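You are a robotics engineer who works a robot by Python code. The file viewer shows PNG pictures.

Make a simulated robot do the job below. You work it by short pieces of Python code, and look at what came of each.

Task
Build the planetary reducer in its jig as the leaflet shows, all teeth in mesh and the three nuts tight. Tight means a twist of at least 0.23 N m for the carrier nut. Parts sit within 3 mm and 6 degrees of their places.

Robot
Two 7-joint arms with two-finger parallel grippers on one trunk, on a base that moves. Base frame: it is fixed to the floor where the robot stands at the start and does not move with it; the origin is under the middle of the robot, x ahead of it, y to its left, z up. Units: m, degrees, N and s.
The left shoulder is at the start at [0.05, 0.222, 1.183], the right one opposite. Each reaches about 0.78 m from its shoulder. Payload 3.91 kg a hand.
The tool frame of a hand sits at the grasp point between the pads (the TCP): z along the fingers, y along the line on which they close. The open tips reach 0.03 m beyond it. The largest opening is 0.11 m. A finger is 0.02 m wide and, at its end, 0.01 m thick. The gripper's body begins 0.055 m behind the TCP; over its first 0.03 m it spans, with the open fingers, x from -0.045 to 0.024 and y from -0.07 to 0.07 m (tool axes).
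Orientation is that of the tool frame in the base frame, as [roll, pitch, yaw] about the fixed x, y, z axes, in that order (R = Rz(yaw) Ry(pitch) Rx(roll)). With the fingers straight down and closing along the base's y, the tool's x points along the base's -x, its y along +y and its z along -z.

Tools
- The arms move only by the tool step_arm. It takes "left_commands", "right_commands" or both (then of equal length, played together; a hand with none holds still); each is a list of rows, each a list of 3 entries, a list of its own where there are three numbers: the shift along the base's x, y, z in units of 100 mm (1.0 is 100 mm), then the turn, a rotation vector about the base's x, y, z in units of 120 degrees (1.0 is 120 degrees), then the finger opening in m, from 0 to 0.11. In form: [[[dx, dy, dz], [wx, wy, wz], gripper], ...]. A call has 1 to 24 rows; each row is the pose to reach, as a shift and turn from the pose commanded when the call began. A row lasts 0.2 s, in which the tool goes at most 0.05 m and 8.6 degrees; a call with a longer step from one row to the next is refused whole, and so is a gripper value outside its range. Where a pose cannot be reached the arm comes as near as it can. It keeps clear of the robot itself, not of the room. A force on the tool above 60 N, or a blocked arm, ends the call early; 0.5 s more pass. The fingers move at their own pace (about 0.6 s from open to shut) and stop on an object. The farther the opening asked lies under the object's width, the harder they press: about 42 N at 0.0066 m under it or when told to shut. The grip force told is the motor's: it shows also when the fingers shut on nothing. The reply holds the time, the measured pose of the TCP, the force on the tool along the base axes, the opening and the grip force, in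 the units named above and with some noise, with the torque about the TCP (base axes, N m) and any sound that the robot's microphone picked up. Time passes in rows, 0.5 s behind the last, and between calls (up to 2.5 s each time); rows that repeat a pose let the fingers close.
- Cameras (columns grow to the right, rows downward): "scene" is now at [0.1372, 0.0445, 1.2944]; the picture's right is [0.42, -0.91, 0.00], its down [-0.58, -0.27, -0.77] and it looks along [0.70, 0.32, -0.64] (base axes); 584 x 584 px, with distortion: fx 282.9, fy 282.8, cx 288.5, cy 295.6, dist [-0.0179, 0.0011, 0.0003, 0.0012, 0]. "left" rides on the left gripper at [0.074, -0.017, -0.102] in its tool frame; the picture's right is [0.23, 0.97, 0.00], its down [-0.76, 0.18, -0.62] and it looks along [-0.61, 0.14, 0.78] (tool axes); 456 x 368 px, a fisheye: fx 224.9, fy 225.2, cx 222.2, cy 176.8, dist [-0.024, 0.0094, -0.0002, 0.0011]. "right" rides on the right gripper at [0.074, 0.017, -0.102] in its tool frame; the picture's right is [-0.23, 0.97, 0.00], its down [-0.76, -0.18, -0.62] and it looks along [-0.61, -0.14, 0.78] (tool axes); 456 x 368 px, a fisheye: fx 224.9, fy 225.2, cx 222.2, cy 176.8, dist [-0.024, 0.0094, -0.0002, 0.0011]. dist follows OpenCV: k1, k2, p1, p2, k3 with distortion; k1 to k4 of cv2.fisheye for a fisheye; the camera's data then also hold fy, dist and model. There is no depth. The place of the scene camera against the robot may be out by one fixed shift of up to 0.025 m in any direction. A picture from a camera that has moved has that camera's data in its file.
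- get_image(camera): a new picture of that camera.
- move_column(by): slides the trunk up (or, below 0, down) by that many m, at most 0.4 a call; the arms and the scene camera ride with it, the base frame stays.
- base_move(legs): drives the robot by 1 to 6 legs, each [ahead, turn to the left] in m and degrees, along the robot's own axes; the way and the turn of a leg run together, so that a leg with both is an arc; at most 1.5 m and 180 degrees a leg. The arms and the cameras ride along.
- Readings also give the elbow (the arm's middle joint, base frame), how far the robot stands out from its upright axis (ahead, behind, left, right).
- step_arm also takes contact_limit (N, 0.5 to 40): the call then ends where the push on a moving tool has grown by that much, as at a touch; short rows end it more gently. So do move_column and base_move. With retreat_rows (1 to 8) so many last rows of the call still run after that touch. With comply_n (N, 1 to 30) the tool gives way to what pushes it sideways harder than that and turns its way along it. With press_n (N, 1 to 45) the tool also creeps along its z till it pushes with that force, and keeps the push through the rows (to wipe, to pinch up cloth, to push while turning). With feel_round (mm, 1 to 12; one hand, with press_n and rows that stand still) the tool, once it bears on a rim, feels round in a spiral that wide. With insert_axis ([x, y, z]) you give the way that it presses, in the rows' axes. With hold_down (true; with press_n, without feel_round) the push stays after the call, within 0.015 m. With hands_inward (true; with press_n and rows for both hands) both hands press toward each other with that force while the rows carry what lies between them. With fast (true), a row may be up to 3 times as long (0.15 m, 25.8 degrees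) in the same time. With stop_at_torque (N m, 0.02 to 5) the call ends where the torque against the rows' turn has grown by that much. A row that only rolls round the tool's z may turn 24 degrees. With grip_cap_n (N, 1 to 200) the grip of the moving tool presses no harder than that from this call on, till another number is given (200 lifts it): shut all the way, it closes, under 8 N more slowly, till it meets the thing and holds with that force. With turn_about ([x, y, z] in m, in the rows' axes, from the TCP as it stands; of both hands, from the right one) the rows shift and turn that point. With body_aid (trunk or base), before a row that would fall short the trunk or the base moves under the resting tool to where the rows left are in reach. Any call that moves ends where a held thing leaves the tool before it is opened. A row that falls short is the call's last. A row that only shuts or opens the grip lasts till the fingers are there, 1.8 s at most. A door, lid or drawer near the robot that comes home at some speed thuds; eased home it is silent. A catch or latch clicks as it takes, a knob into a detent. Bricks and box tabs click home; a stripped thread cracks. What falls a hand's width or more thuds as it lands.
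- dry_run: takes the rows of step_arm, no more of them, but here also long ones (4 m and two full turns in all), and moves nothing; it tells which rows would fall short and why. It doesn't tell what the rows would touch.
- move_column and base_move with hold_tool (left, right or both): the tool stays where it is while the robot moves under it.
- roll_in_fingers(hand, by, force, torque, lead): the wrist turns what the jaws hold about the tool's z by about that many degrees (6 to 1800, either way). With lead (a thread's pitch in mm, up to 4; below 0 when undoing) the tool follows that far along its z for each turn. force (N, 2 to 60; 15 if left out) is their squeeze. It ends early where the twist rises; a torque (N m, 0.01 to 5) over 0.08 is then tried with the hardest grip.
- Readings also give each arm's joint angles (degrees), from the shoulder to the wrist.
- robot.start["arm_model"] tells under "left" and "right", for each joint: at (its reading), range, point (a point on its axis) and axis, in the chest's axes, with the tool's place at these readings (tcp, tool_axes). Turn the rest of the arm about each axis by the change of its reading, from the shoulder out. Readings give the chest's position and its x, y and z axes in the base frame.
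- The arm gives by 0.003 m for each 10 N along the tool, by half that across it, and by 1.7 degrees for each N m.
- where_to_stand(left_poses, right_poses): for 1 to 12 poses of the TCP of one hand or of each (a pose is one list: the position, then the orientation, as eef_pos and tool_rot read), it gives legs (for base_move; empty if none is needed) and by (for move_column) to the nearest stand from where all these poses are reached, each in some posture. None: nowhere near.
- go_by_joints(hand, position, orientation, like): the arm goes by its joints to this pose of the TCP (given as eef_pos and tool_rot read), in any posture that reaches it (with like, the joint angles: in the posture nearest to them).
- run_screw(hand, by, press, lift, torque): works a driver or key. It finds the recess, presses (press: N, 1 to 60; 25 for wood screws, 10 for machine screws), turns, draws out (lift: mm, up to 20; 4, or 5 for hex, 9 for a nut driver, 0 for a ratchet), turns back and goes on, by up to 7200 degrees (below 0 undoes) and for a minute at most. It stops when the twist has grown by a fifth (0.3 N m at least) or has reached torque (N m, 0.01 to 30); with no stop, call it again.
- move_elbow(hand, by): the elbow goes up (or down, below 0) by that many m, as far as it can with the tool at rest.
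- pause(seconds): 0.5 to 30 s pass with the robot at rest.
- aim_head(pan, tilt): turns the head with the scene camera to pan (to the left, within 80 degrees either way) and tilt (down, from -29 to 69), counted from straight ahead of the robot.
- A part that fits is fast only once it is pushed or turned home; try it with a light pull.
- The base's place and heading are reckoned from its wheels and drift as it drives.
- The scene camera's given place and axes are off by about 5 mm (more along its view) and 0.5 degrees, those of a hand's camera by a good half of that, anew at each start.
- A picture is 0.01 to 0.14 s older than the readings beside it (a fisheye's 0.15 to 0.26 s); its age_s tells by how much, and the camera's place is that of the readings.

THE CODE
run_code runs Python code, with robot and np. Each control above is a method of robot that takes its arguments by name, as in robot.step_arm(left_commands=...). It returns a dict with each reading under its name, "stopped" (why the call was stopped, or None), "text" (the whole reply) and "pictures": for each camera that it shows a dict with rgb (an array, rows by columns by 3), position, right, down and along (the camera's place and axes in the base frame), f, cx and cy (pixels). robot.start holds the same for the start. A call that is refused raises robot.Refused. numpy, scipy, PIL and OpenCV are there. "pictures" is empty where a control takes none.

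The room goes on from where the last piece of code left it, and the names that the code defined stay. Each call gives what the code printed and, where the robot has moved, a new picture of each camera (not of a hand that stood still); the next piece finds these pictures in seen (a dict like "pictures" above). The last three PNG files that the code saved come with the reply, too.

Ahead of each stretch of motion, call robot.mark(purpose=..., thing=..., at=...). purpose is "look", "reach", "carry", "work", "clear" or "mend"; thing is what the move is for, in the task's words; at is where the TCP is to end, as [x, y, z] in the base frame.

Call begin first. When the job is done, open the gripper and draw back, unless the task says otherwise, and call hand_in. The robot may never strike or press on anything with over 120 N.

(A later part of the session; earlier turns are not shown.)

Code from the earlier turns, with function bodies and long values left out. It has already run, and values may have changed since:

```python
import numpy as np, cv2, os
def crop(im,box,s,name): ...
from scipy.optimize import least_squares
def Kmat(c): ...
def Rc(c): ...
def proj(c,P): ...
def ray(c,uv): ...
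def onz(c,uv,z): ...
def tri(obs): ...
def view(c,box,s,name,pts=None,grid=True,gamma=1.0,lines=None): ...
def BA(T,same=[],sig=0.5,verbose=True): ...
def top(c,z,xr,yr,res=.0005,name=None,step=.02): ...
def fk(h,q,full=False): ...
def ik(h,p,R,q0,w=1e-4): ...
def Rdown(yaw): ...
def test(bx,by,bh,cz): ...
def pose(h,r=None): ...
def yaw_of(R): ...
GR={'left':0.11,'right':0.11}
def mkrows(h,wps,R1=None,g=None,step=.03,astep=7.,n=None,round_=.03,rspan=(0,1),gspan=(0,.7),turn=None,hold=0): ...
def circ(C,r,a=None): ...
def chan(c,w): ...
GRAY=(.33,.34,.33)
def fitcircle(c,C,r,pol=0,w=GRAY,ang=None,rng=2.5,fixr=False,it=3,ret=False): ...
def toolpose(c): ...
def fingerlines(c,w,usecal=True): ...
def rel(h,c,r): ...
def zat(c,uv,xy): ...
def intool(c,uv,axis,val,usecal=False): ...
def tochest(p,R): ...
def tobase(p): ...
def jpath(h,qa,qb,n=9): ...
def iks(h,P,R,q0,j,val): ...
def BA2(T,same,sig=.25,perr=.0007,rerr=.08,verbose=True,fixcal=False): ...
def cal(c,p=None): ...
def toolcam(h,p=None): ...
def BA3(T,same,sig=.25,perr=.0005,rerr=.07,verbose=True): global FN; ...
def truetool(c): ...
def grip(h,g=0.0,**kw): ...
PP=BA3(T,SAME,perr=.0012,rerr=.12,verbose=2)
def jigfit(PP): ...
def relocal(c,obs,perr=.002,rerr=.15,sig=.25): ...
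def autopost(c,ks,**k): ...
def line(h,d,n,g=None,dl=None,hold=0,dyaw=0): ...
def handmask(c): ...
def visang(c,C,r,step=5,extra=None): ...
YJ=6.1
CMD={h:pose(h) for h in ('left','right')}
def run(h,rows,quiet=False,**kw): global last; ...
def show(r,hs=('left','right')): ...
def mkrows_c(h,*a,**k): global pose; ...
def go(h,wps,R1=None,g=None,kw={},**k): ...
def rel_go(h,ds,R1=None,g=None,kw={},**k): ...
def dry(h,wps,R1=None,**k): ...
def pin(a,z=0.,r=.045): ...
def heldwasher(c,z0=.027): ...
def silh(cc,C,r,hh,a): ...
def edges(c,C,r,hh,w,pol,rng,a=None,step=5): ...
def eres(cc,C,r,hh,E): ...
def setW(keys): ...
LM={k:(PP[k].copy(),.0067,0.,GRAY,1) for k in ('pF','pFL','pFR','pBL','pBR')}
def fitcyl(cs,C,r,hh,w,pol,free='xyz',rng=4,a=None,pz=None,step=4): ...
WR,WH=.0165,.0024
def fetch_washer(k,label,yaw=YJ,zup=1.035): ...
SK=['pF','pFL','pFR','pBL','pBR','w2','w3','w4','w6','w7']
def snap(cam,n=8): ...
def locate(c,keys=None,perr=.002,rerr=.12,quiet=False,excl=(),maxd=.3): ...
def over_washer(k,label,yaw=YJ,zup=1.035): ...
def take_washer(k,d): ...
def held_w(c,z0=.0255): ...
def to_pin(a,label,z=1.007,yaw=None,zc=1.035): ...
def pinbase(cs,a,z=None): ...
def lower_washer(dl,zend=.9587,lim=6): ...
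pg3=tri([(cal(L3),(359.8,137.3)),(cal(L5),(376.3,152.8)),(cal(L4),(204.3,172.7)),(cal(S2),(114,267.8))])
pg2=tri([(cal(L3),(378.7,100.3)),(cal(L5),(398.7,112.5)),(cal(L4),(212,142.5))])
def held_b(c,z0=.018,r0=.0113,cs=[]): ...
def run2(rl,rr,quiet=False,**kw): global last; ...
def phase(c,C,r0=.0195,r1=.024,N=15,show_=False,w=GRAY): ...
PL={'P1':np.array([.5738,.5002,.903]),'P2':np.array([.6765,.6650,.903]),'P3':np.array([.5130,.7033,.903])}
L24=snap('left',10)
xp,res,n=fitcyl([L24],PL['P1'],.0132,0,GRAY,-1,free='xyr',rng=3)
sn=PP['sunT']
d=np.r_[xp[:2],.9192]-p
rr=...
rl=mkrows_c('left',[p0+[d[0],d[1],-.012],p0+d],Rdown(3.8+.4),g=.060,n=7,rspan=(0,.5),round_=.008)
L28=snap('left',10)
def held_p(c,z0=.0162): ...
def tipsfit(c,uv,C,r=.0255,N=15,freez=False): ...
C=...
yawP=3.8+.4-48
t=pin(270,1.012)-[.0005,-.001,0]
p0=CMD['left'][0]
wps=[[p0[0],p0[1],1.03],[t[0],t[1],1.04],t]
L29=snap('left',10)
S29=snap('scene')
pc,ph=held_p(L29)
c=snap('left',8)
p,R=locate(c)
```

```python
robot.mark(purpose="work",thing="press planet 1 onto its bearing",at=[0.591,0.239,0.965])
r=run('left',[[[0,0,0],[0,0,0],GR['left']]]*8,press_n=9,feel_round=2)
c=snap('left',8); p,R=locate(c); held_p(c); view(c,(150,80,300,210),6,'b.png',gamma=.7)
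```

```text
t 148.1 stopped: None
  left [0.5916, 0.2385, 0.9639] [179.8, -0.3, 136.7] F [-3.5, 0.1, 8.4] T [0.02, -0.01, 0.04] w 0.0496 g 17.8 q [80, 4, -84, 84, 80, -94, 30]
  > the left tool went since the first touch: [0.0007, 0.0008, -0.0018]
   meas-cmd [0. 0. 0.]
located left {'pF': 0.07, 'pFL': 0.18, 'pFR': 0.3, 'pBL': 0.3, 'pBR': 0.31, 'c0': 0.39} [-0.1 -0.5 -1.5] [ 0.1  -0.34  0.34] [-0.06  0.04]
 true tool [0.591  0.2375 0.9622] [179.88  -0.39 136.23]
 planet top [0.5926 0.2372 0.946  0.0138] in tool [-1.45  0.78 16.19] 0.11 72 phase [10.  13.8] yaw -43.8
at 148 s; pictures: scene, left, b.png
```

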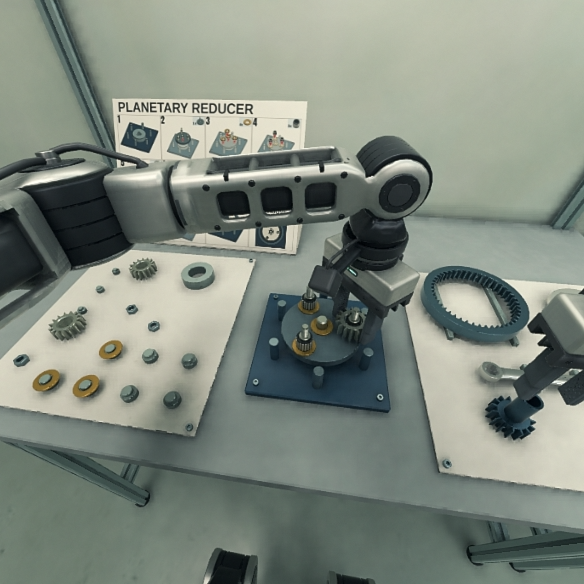

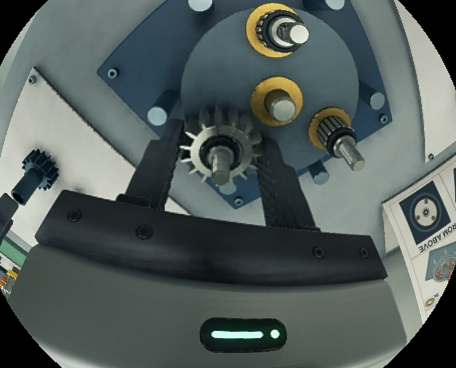

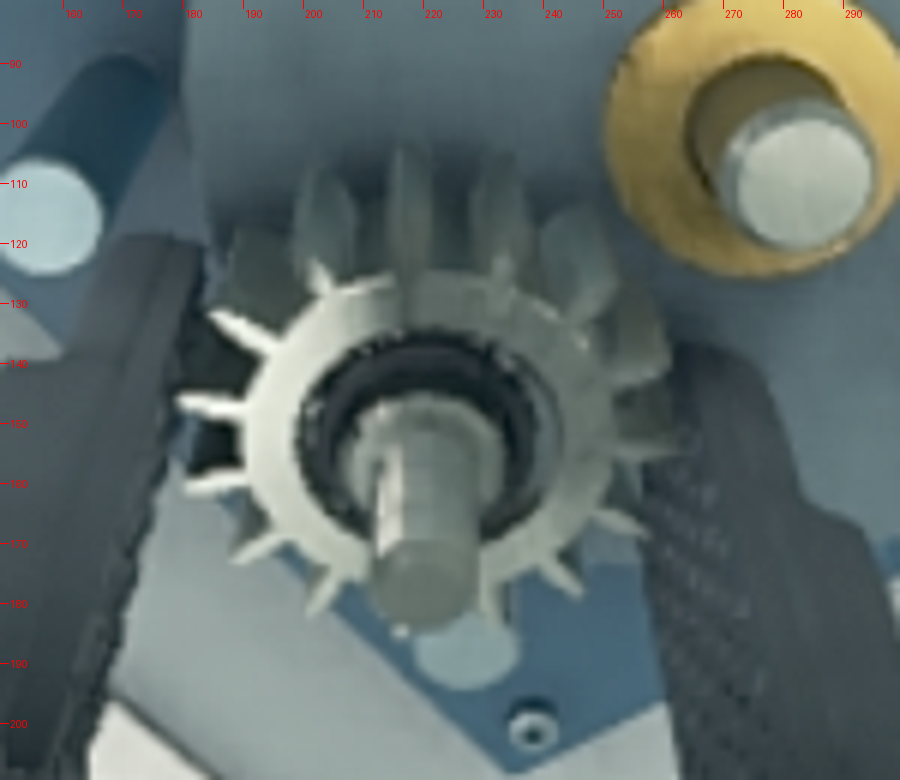

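```python
CMD['left']=(CMD['left'][0]+[.0005,0,-.0025],CMD['left'][1])
robot.mark(purpose="clear",thing="planet 1",at=[0.591,0.238,1.03])
grip('left',.057,quiet=True)
def over_planet(k,yaw,label):
    q=PL[k]; p0=CMD['left'][0]; robot.mark(purpose="reach",thing=label,at=[q[0],q[1],.919])
    go('left',[[p0[0],p0[1],1.04],[q[0],q[1],1.025],[q[0],q[1],.948]],Rdown(yaw),g=.064,gspan=(.3,1),step=.036,round_=.025,hold=1,rspan=(.2,.85))
    c=snap('left',10); return c
L30=over_planet('P2',-1.1,'planet 2'); S30=snap('scene'); locate(S30,SK+['c0'],perr=.0007,rerr=.05)
p,R=truetool(L30); xp,res,n=fitcyl([L30],PL['P2'],.0135,0,GRAY,0,free='xyr',rng=4); print(xp,res,n,R.T@(xp[:3]-p),phase(L30,xp[:3]))
view(L30,(0,0,456,240),3,'a.png',pts=proj(cal(L30),[PP[k] for k in PP]+[pg2[0],pg3[0]]),lines=[proj(cal(L30),circ(xp[:3],xp[3]))])
view(L30,(170,80,280,180),9,'b.png')
top(S30,.9473,(.55,.63),(.20,.28),.0001,'c.png',.01);
```

```text
t 154.0 stopped: None
  left [0.6774, 0.6637, 0.9466] [180.0, 0.0, 178.0] F [-0.4, 0.4, 0.7] T [0.01, 0.05, -0.01] w 0.0643 g 0.0 q [77, 47, -77, 65, 81, -90, 9]
   meas-cmd [ 0.9 -1.3 -1.4]
located scene {'pF': 0.1, 'pFL': 0.1, 'pFR': 0.1, 'pBL': 0.1, 'pBR': 0.2, 'w3': 0.1, 'w4': 0.1, 'w7': 0.1, 'c0': 0.1} [0.1 0.2 0. ] [ 0. -0. -0.] [ 0.03 -0.02]
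[0.6763 0.666  0.903  0.0124 0.    ] 0.15 70 [0.0012 0.0022 0.0436] (np.float64(8.718140389071559), np.float64(1.8216356299643526))
at 154 s; pictures: scene, left, a.png, b.png, c.png
```

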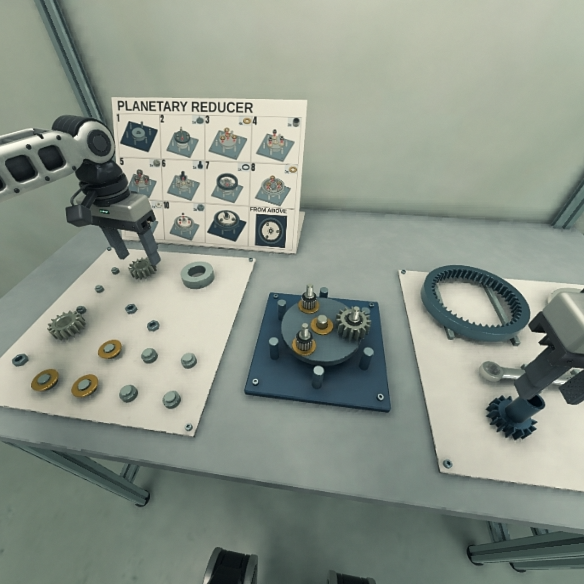

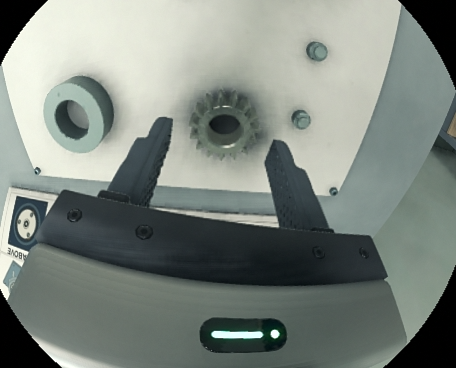

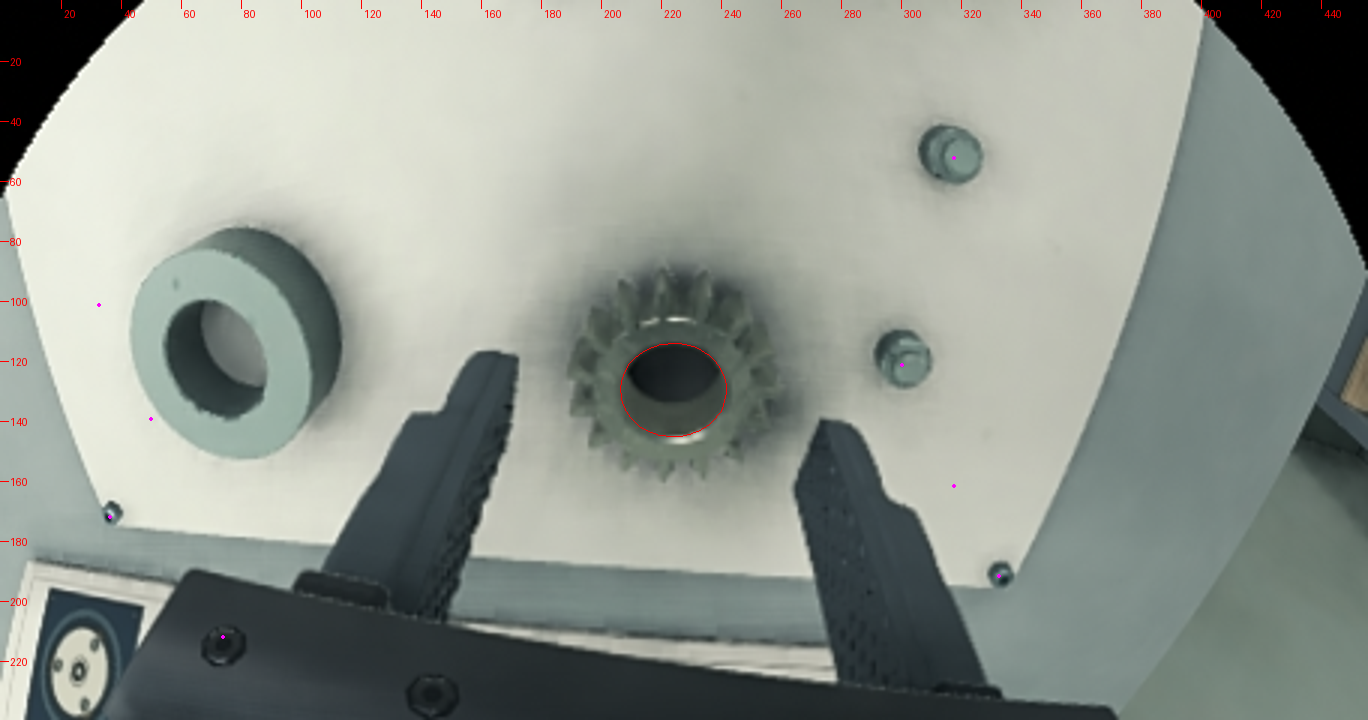

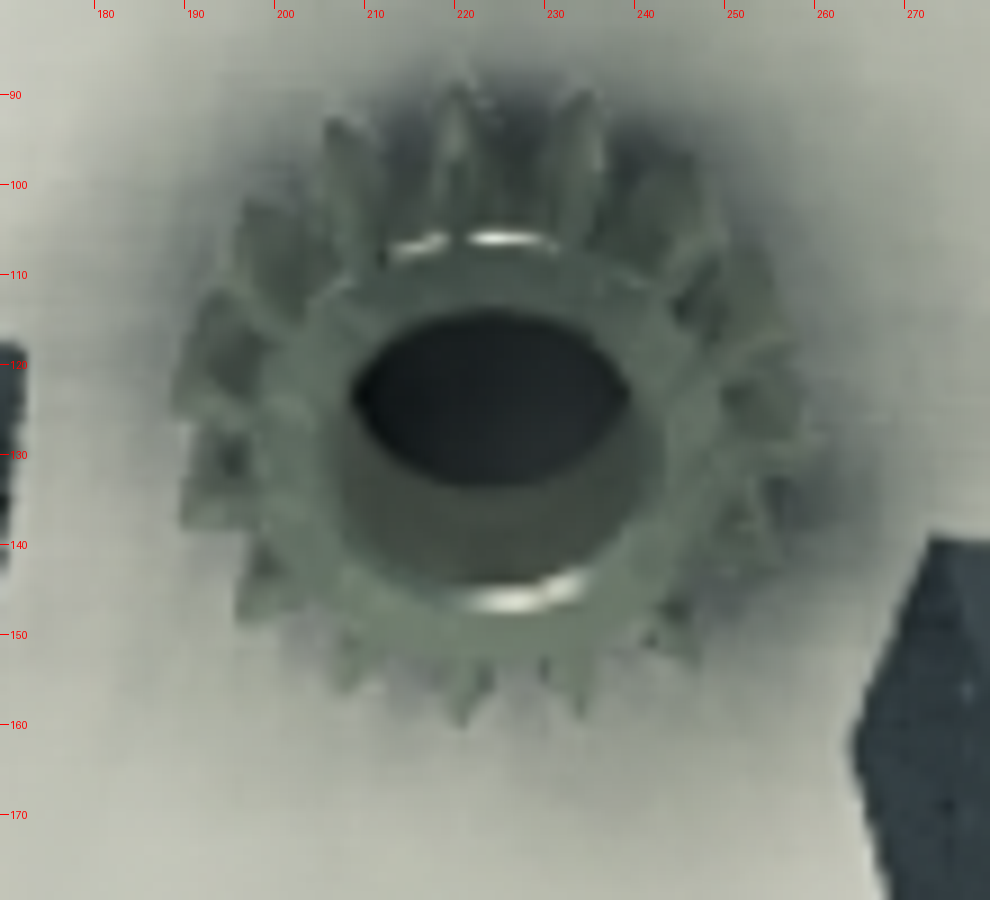

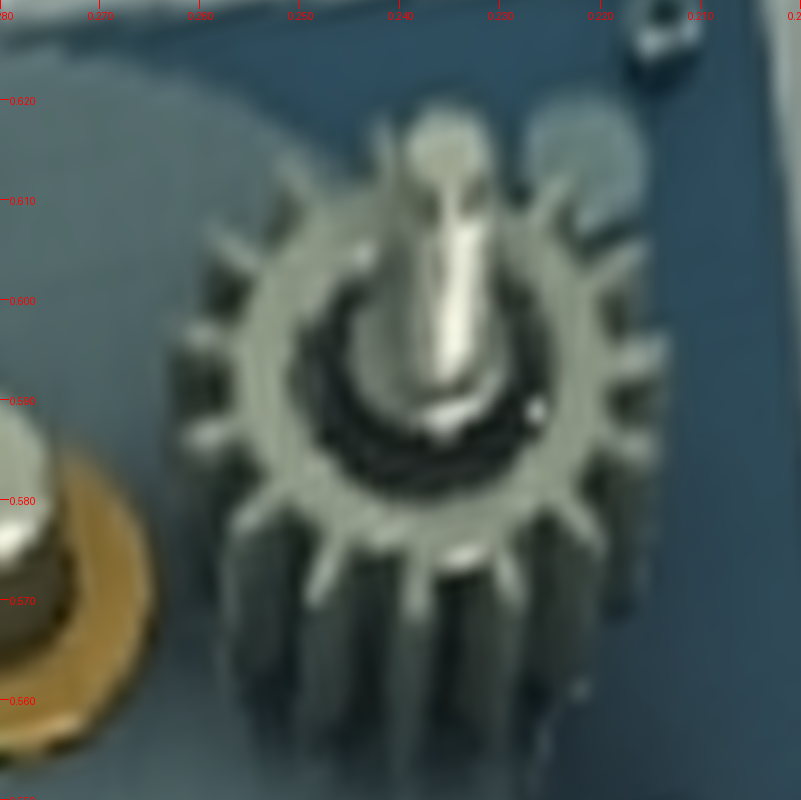

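```python
ZP=.9487
print('P1 on pin',[phase(S30,pin(270,z)) for z in (.948,.9487,.9495)])
C,ph=tipsfit(L30,[(220.5,160),(233.8,159),(207.5,156),(195.5,148.5),(189.3,137.7),(188.5,125),(246.5,153.5),(258.5,130.5)],xp[:3])
def take_planet(C,p,dyaw=0):
    d=np.r_[C[:2]-p[:2],.9192-p[2]]; print('to go',d*1000); assert np.hypot(*d[:2])<.005
    run('left',line('left',[0,0,d[2]],4,dl=[d[0],d[1],0],g=.060,dyaw=dyaw),quiet=True)
    r=grip('left',.0465); assert .048<r['left_width']<.052
def planet_to(a,yaw,label):
    t=pin(a,1.010)-[.0006,-.0012,0]; p0=CMD['left'][0]
    robot.mark(purpose="carry",thing=label,at=[t[0],t[1],.964])
    go('left',[[p0[0],p0[1],1.03],[t[0],t[1],1.04],t],Rdown(yaw),step=.034,round_=.025,hold=1,rspan=(.2,.9))
    c=snap('left',10); s=snap('scene'); p,R=locate(c); locate(s,SK+['c0'],perr=.0007,rerr=.05)
    pc,ph=held_p(c); print((pin(a)-pc)[:2]*1000)
    view(c,(100,0,340,210),6,'a.png',gamma=.7,lines=[proj(cal(c),circ(pc,.0134))]+[proj(cal(c),circ(pin(a,.9295),WR))])
    view(s,(265,245,365,355),9,'b.png',gamma=.7,lines=[proj(cal(s),circ(pc,.0134))])
    return c,s,pc
y0=yaw_of(R); dy=(ph-6-y0+6)%12-6; print('dyaw',dy)
take_planet((C+xp[:3])/2,p,dy)
L31,S31,pc=planet_to(30,yaw_of(CMD['left'][1])+(10-ph),'planet 2 onto the far-left pin')
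```

```text
P1 on pin [(np.float64(9.290738965530547), np.float64(11.155105583104747)), (np.float64(9.366524166074582), np.float64(13.178894800465192)), (np.float64(9.446048882512388), np.float64(13.436627475245103))]
 tips: centre [0.6769 0.6658 0.903 ] r 0.0252 phase 5.5 rms 0.39
dyaw 1.4525123213254423
to go [ -0.778    2.1687 -27.4   ]
t 155.9 stopped: None
  left [0.6761, 0.6682, 0.9202] [-179.9, 0.0, 179.3] F [0.8, -0.4, 0.4] T [0.03, 0.01, -0.01] w 0.0493 g 17.0 q [74, 47, -77, 63, 80, -86, 10]
   meas-cmd [ 0.4  1.  -0.4]
t 159.8 stopped: None
  left [0.6237, 0.3099, 1.0091] [-179.9, -0.2, -176.0] F [-0.7, 0.8, -0.5] T [0.02, 0.0, 0.02] w 0.0493 g 16.4 q [82, 14, -78, 86, 82, -100, 69]
   meas-cmd [ 1.6  0.4 -0.9]
located left {'pFL': 0.2, 'pFR': 0.1, 'pBL': 0.3, 'pBR': 0.2, 'c0': 0.4} [ 0.5 -0.6  1.9] [ 0.13 -0.05  0.04] [-0.12  0.09]
 true tool [0.6241 0.3091 1.0109] [-179.86   -0.33 -176.06]
located scene {'pF': 0.1, 'pFL': 0.1, 'pFR': 0.1, 'pBL': 0.1, 'pBR': 0.1, 'w3': 0.1, 'w4': 0.1, 'w7': 0.1, 'c0': 0.1} [ 0.3  0.2 -0. ] [-0. -0. -0.] [0.07 0.  ]
 planet top [0.6238 0.3096 0.9947 0.0127] in tool [ 0.1   0.54 16.2 ] 0.29 78 phase [18.4  3. ] yaw 3.9
[-1.1679 -1.2948]
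at 160 s; pictures: scene, left, a.png, b.png
```

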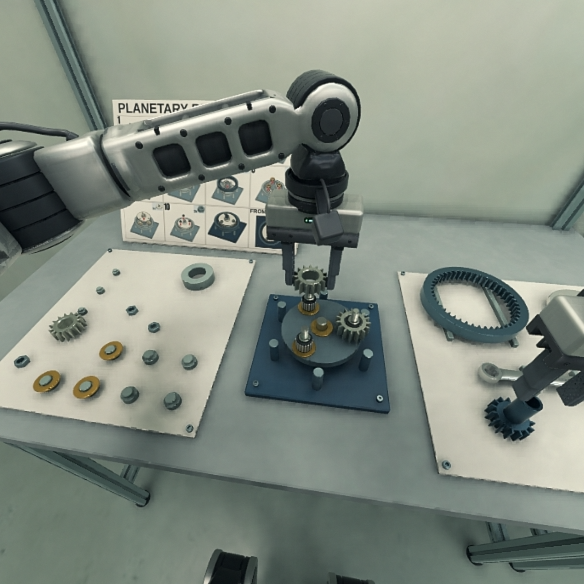

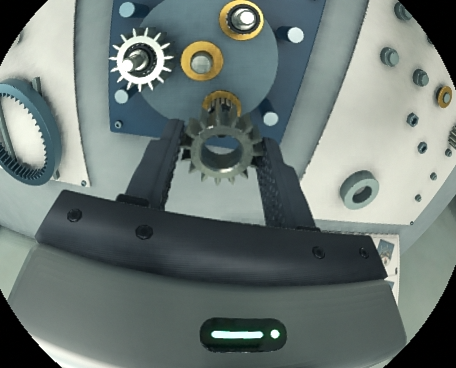

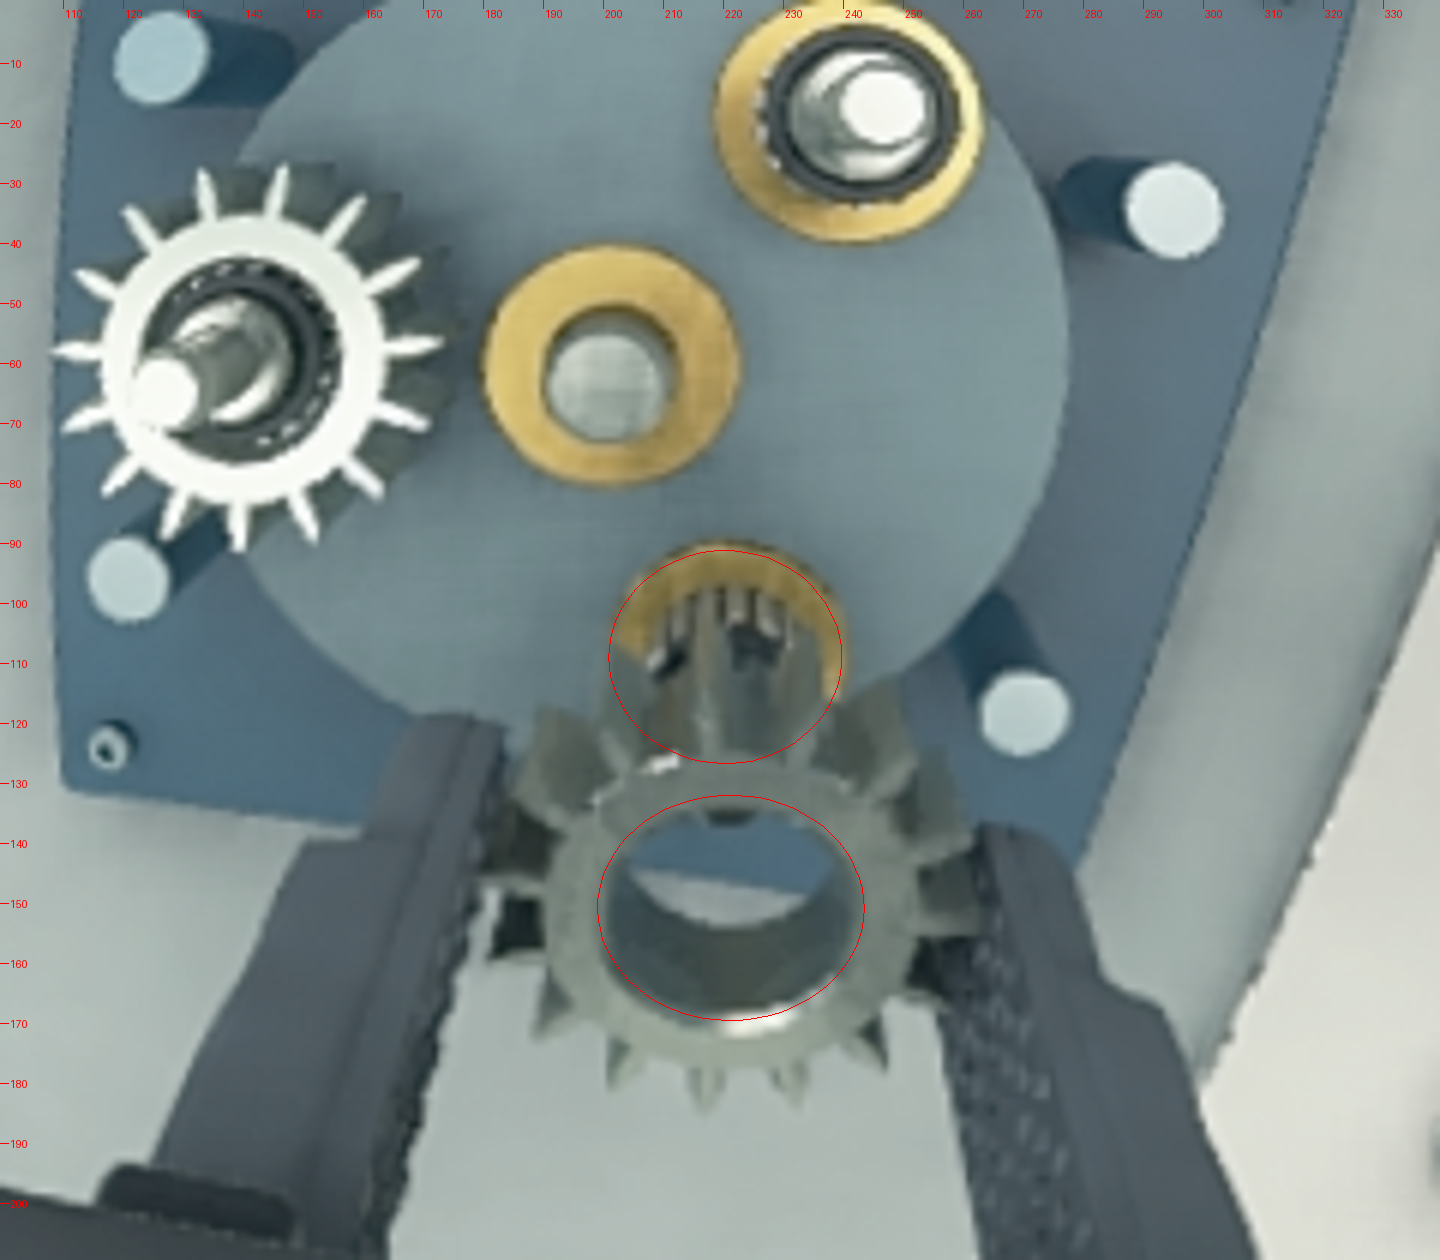

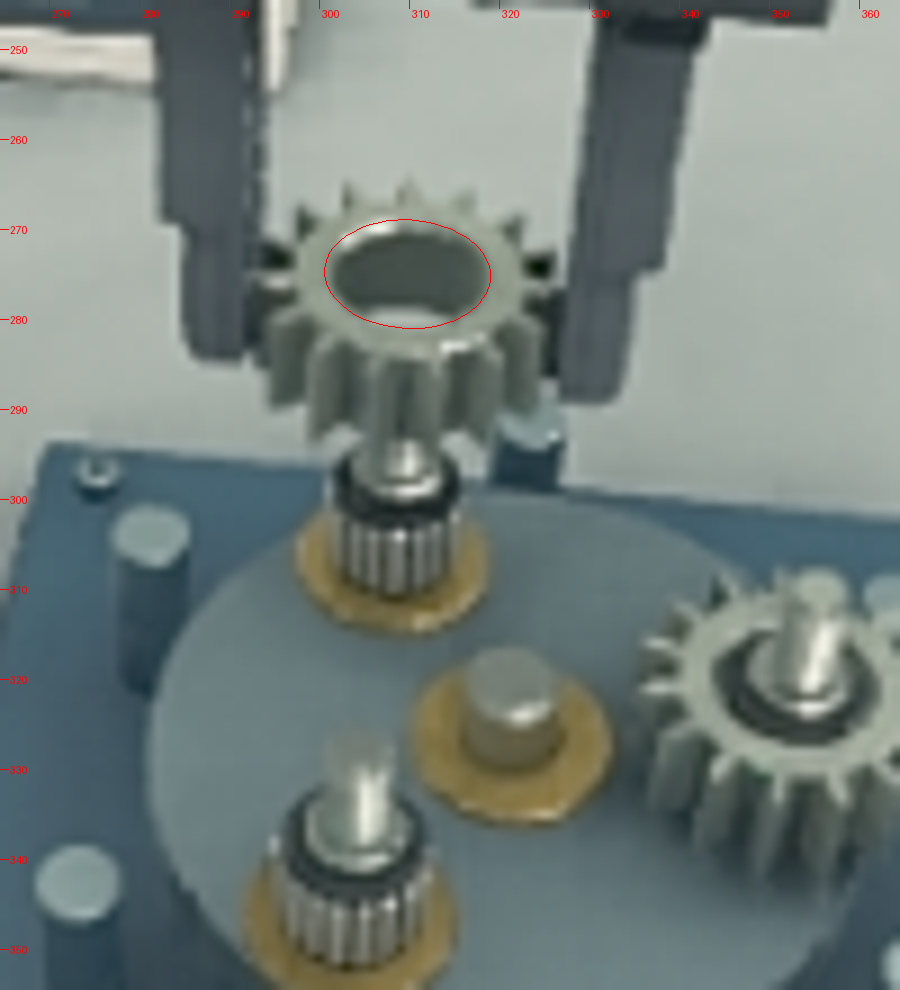

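```python
print('P1',phase(L31,pin(270,ZP)))
C,ph=tipsfit(L31,[(216.5,184),(232,183.5),(200.5,181),(246.7,177.5),(188,172),(180.3,159),(256.5,167),(262.5,154.5),(179,145.5)],pc,r=.0251,freez=True)
p,R=truetool(L31); print(R.T@(C-p)); d=(pin(30)-C)[:2]; print(d*1000)
mc=(pose('left')[0]-CMD['left'][0])[:2]; dl=d-.5*(np.array([.0003,-.0005])-mc); print(dl*1000)
r=run('left',line('left',[0,0,-.0475],11,dl=[dl[0],dl[1],0]),contact_limit=14)
c=snap('left',8); p,R=locate(c); view(c,(150,80,300,210),6,'b.png',gamma=.7)
```

```text
P1 (np.float64(10.137191659175755), np.float64(32.1802312653629))
 tips: centre [0.6236 0.3091 0.9964] r 0.0251 phase 9.8 rms 0.41
[0.0004 0.0001 0.0145]
[-0.9312 -0.7987]
[-0.261  -0.3556]
t 162.4 stopped: None
  left [0.6232, 0.31, 0.9632] [-180.0, -0.1, -175.9] F [1.1, 1.3, 3.8] T [-0.01, 0.03, -0.01] w 0.0493 g 16.8 q [79, 15, -82, 86, 79, -95, 68]
   meas-cmd [1.4 0.8 0.7]
located left {'pFL': 0.25, 'pFR': 0.28, 'pBR': 0.21} [ 0.3 -1.2 -0.7] [ 0.05 -0.12  0.21] [-0.2  0. ]
 true tool [0.6235 0.3086 0.9624] [ 179.97   -0.16 -176.14]
at 162 s; pictures: scene, left, b.png
```

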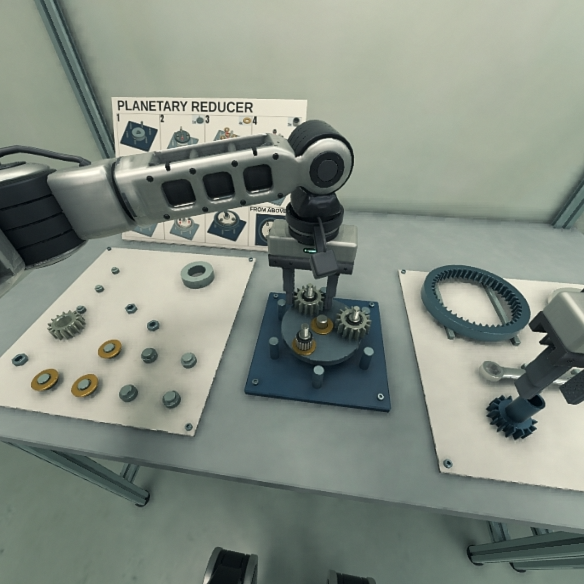

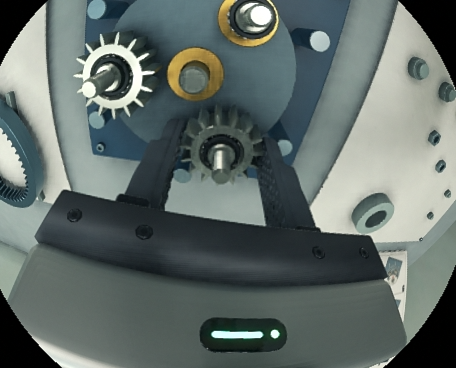

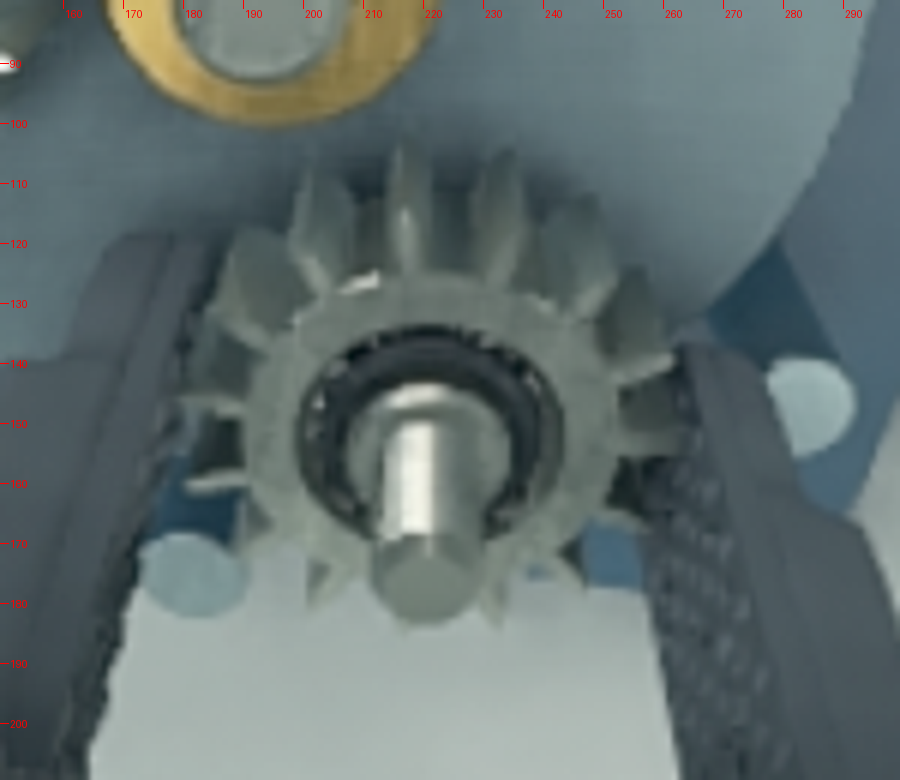

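```python
robot.mark(purpose="clear",thing="planet 2",at=[0.623,0.309,1.03])
grip('left',.057,quiet=True)
L32=over_planet('P3',-8.9+.5,'planet 3'); S32=snap('scene'); locate(S32,SK+['c0'],perr=.0007,rerr=.05)
p,R=locate(L32); xp,res,n=fitcyl([L32],PL['P3'],.0135,0,GRAY,0,free='xyr',rng=4); print(xp,res,n,R.T@(xp[:3]-p),phase(L32,xp[:3]))
print([phase(S32,pin(a,ZP)) for a in (270,30)])
view(L32,(170,80,280,180),9,'b.png')
```

```text
t 167.6 stopped: None
  left [0.514, 0.7042, 0.9482] [179.8, -0.2, 170.7] F [0.7, -0.9, 0.4] T [-0.03, 0.02, -0.04] w 0.0642 g 0.1 q [67, 81, -74, 104, 85, -85, 9]
   meas-cmd [1.  0.9 0.2]
located scene {'pF': 0.1, 'pFL': 0.1, 'pFR': 0.1, 'pBL': 0.1, 'pBR': 0.1, 'w3': 0.1, 'w4': 0.2, 'w7': 0.1, 'c0': 0.1} [0.1 0.2 0. ] [0.01 0.01 0.02] [ 0.03 -0.01]
located left {'w3': 0.2, 'w4': 0.1, 'w7': 0.1} [ 0.4 -0.1 -0.2] [ 0.04 -0.04  0.01] [0.   0.07]
 true tool [0.5143 0.704  0.9479] [179.84  -0.24 170.67]
[0.5138 0.703  0.903  0.013  0.    ] 0.19 68 [ 0.0001 -0.0012  0.0449] (np.float64(22.170639403064623), np.float64(7.181387508654382))
[(np.float64(9.335396406719333), np.float64(13.305190830398368)), (np.float64(8.360714272390954), np.float64(10.223909010766361))]
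at 168 s; pictures: scene, left, b.png
```

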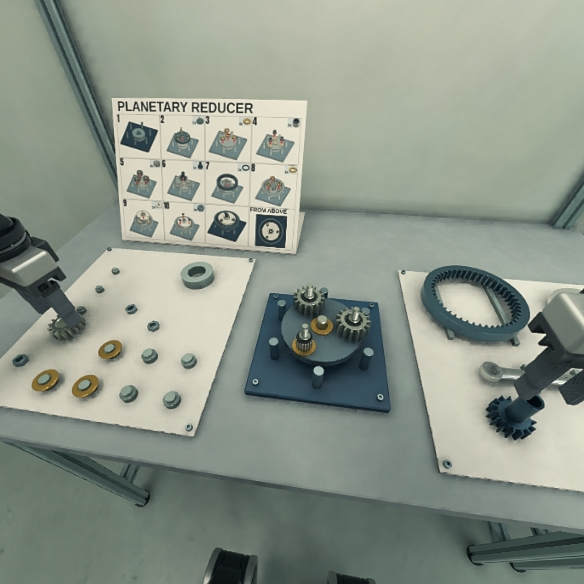

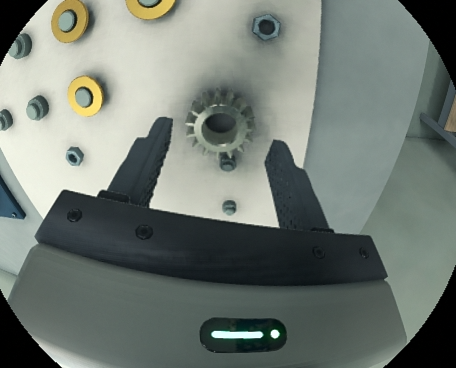

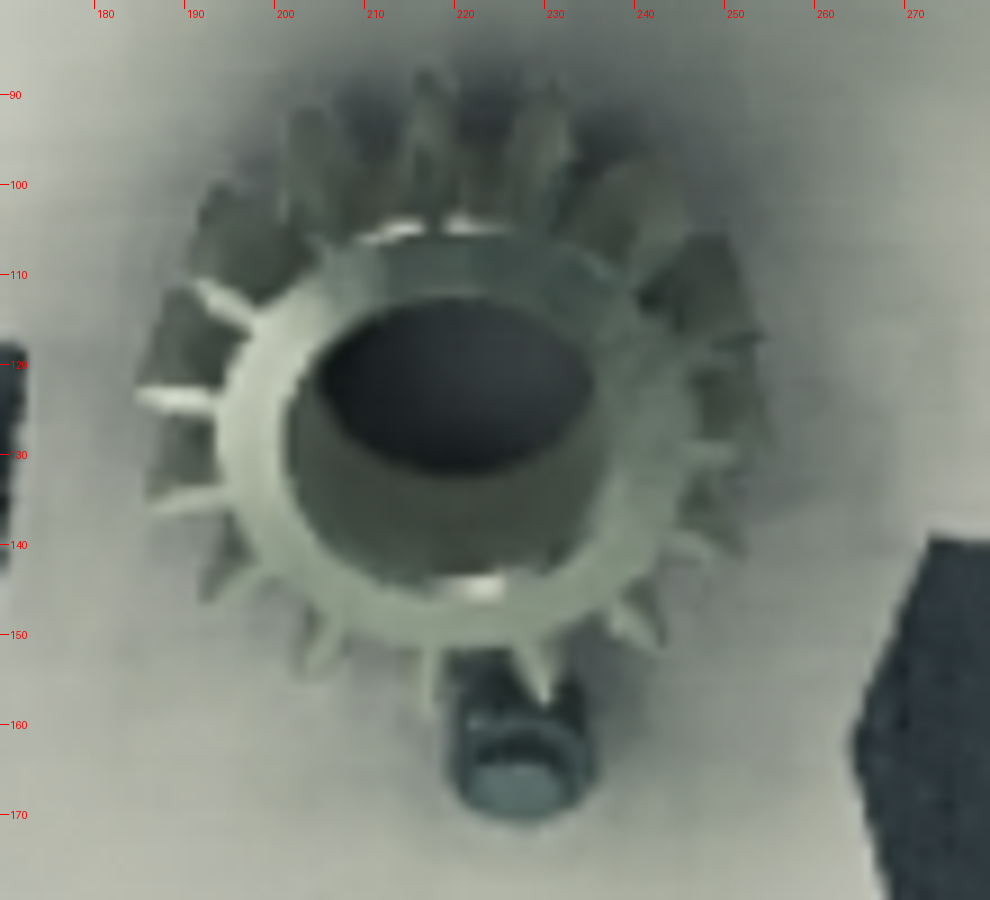

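```python
C,ph=tipsfit(L32,[(216.7,158.5),(230,157.3),(203.3,154.5),(192,146.3),(185.7,135.7),(184.5,123),(243,151.3),(251.3,141.3),(191,110.5)],xp[:3],r=.0251)
y0=yaw_of(R); dy=(ph-6-y0+6)%12-6; print('dyaw',dy)
take_planet((C+xp[:3])/2,p,dy)
L33,S33,pc=planet_to(150,yaw_of(CMD['left'][1])+((9.7-ph)%24),'planet 3 onto the near-left pin')
```

```text
tips: centre [0.5134 0.7038 0.903 ] r 0.0253 phase 21.3 rms 0.41
dyaw 0.6084934541861671
to go [ -0.7159  -0.6122 -28.7289]
t 169.5 stopped: None
  left [0.5127, 0.7021, 0.9172] [179.7, -0.1, 171.3] F [-0.5, -0.4, 0.2] T [0.02, -0.04, 0.0] w 0.0496 g 16.3 q [64, 80, -75, 103, 83, -80, 9]
   meas-cmd [ 0.4 -0.6 -2.1]
t 174.1 stopped: None
  left [0.5472, 0.3016, 1.0087] [179.9, -0.4, -176.4] F [-0.1, -0.6, -1.5] T [0.0, 0.01, -0.05] w 0.0492 g 16.8 q [83, 18, -80, 104, 86, -99, 84]
   meas-cmd [ 2.6  0.4 -1.3]
located left {'pF': 0.11, 'pFL': 0.1, 'pFR': 0.15, 'pBL': 0.21, 'pBR': 0.09} [-0.4 -0.8 -0.5] [ 0.14 -0.    0.06] [-0.03  0.  ]
 true tool [0.5466 0.3007 1.008 ] [ 179.89   -0.54 -176.45]
located scene {'pF': 0.1, 'pFL': 0.1, 'pFR': 0.09, 'pBR': 0.19, 'w3': 0.1, 'w4': 0.1, 'w7': 0.1, 'c0': 0.3} [0.2 0.1 0.1] [ 0.   -0.01 -0.  ] [ 0.05 -0.02]
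 planet top [0.5488 0.301  0.9918 0.0132] in tool [-2.35  0.1  16.18] 0.29 68 phase [10.   8.9] yaw 3.5
[-3.6318 -0.9275]
at 174 s; pictures: scene, left, a.png, b.png
```

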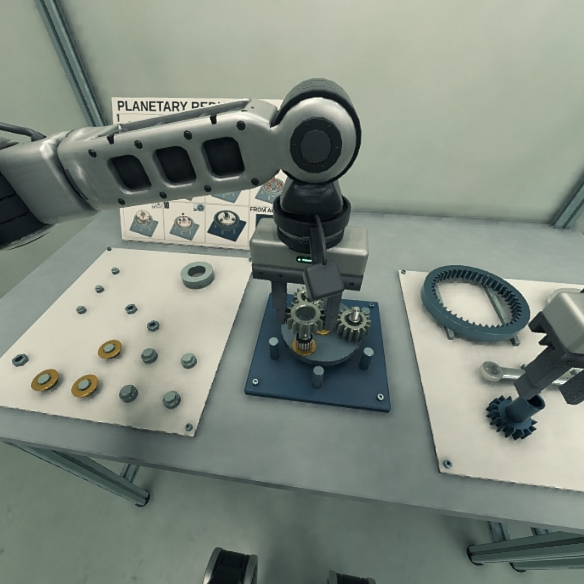

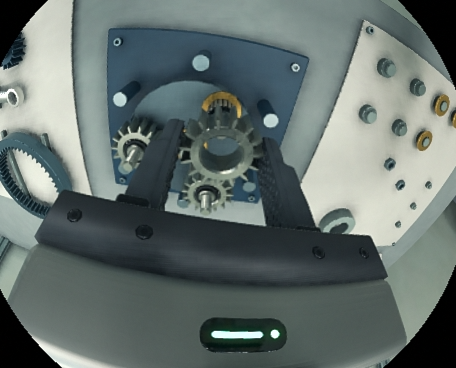

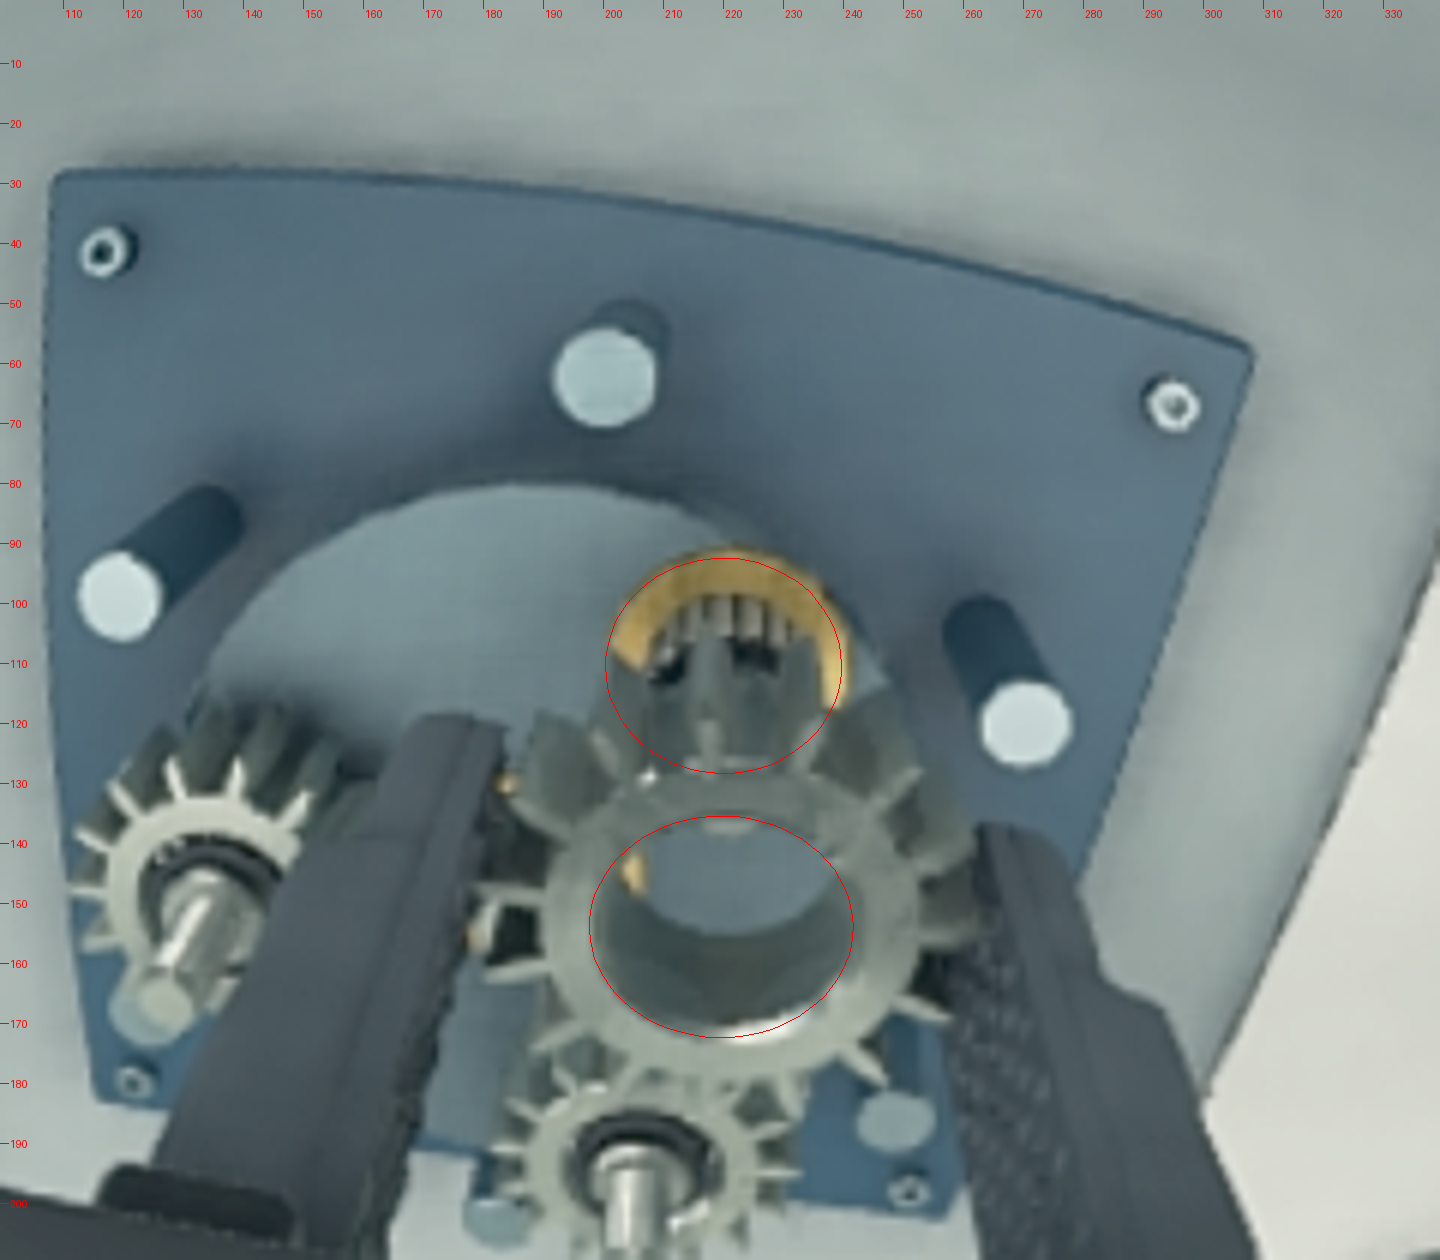

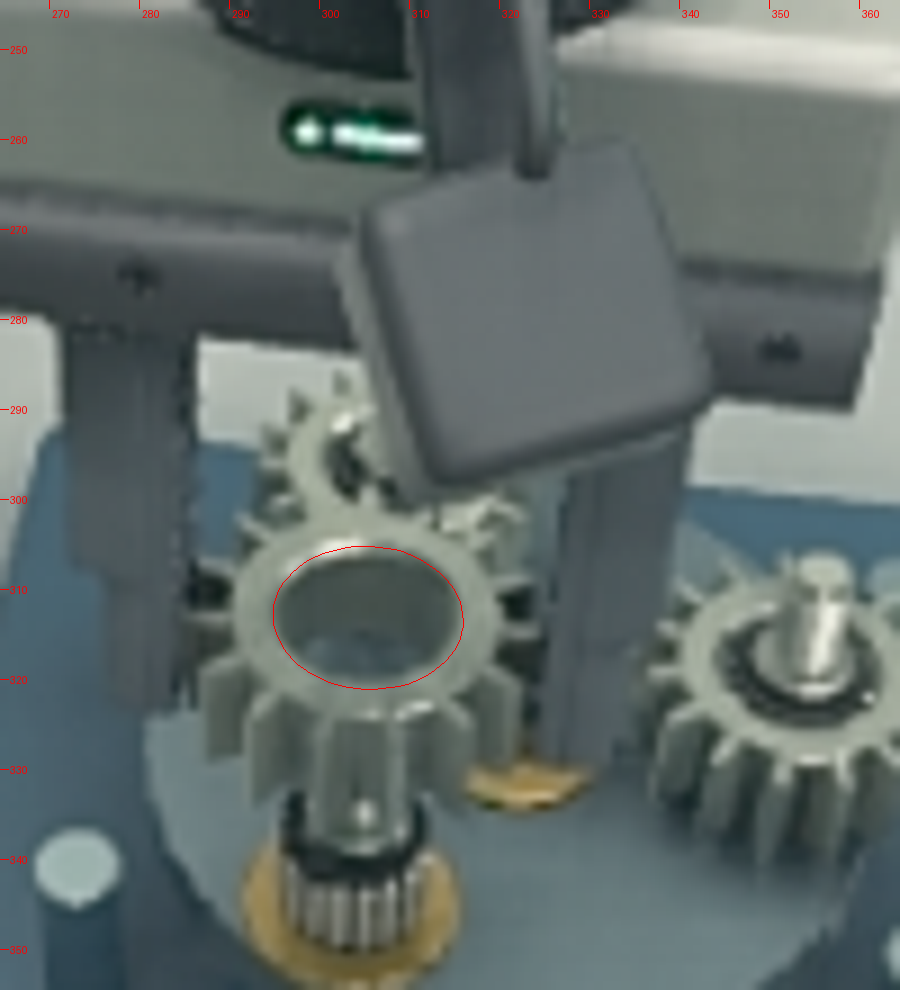

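```python
C,ph=tipsfit(L33,[(179,147),(180.3,161),(187.5,174),(246.8,179.5),(257.3,169),(262.3,156),(261,141),(252.5,127)],pc,r=.0251,freez=True)
p,R=truetool(L33); print(R.T@(C-p)); d=(pin(150)+[0,.0003,0]-C)[:2]; print(d*1000)
mc=(pose('left')[0]-CMD['left'][0])[:2]; dl=d-.5*(np.array([.0012,.0003])-mc); print(dl*1000)
assert np.abs(dl).max()<.004
r=run('left',line('left',[0,0,-.0465],11,dl=[dl[0],dl[1],0]),contact_limit=14)
c=snap('left',8); p,R=locate(c); view(c,(150,80,300,210),6,'b.png',gamma=.7)
```

```text
tips: centre [0.5465 0.301  0.9948] r 0.0251 phase 9.0 rms 0.34
[-0.      0.0003  0.0132]
[-1.3528 -0.6631]
[-0.6321 -0.6288]
t 176.7 stopped: None
  left [0.5459, 0.3003, 0.9634] [179.9, -0.4, -176.4] F [0.0, -1.0, 0.4] T [0.0, -0.05, -0.04] w 0.0492 g 16.9 q [79, 18, -85, 104, 81, -94, 83]
   meas-cmd [ 2.  -0.3 -0.1]
located left {'pF': 0.29, 'pFL': 0.1, 'pFR': 0.19} [-0.5 -0.6  0. ] [ 0.04 -0.09  0.04] [-0.13  0.  ]
 true tool [0.5453 0.2995 0.9634] [ 179.95   -0.43 -176.49]
at 177 s; pictures: scene, left, b.png
```

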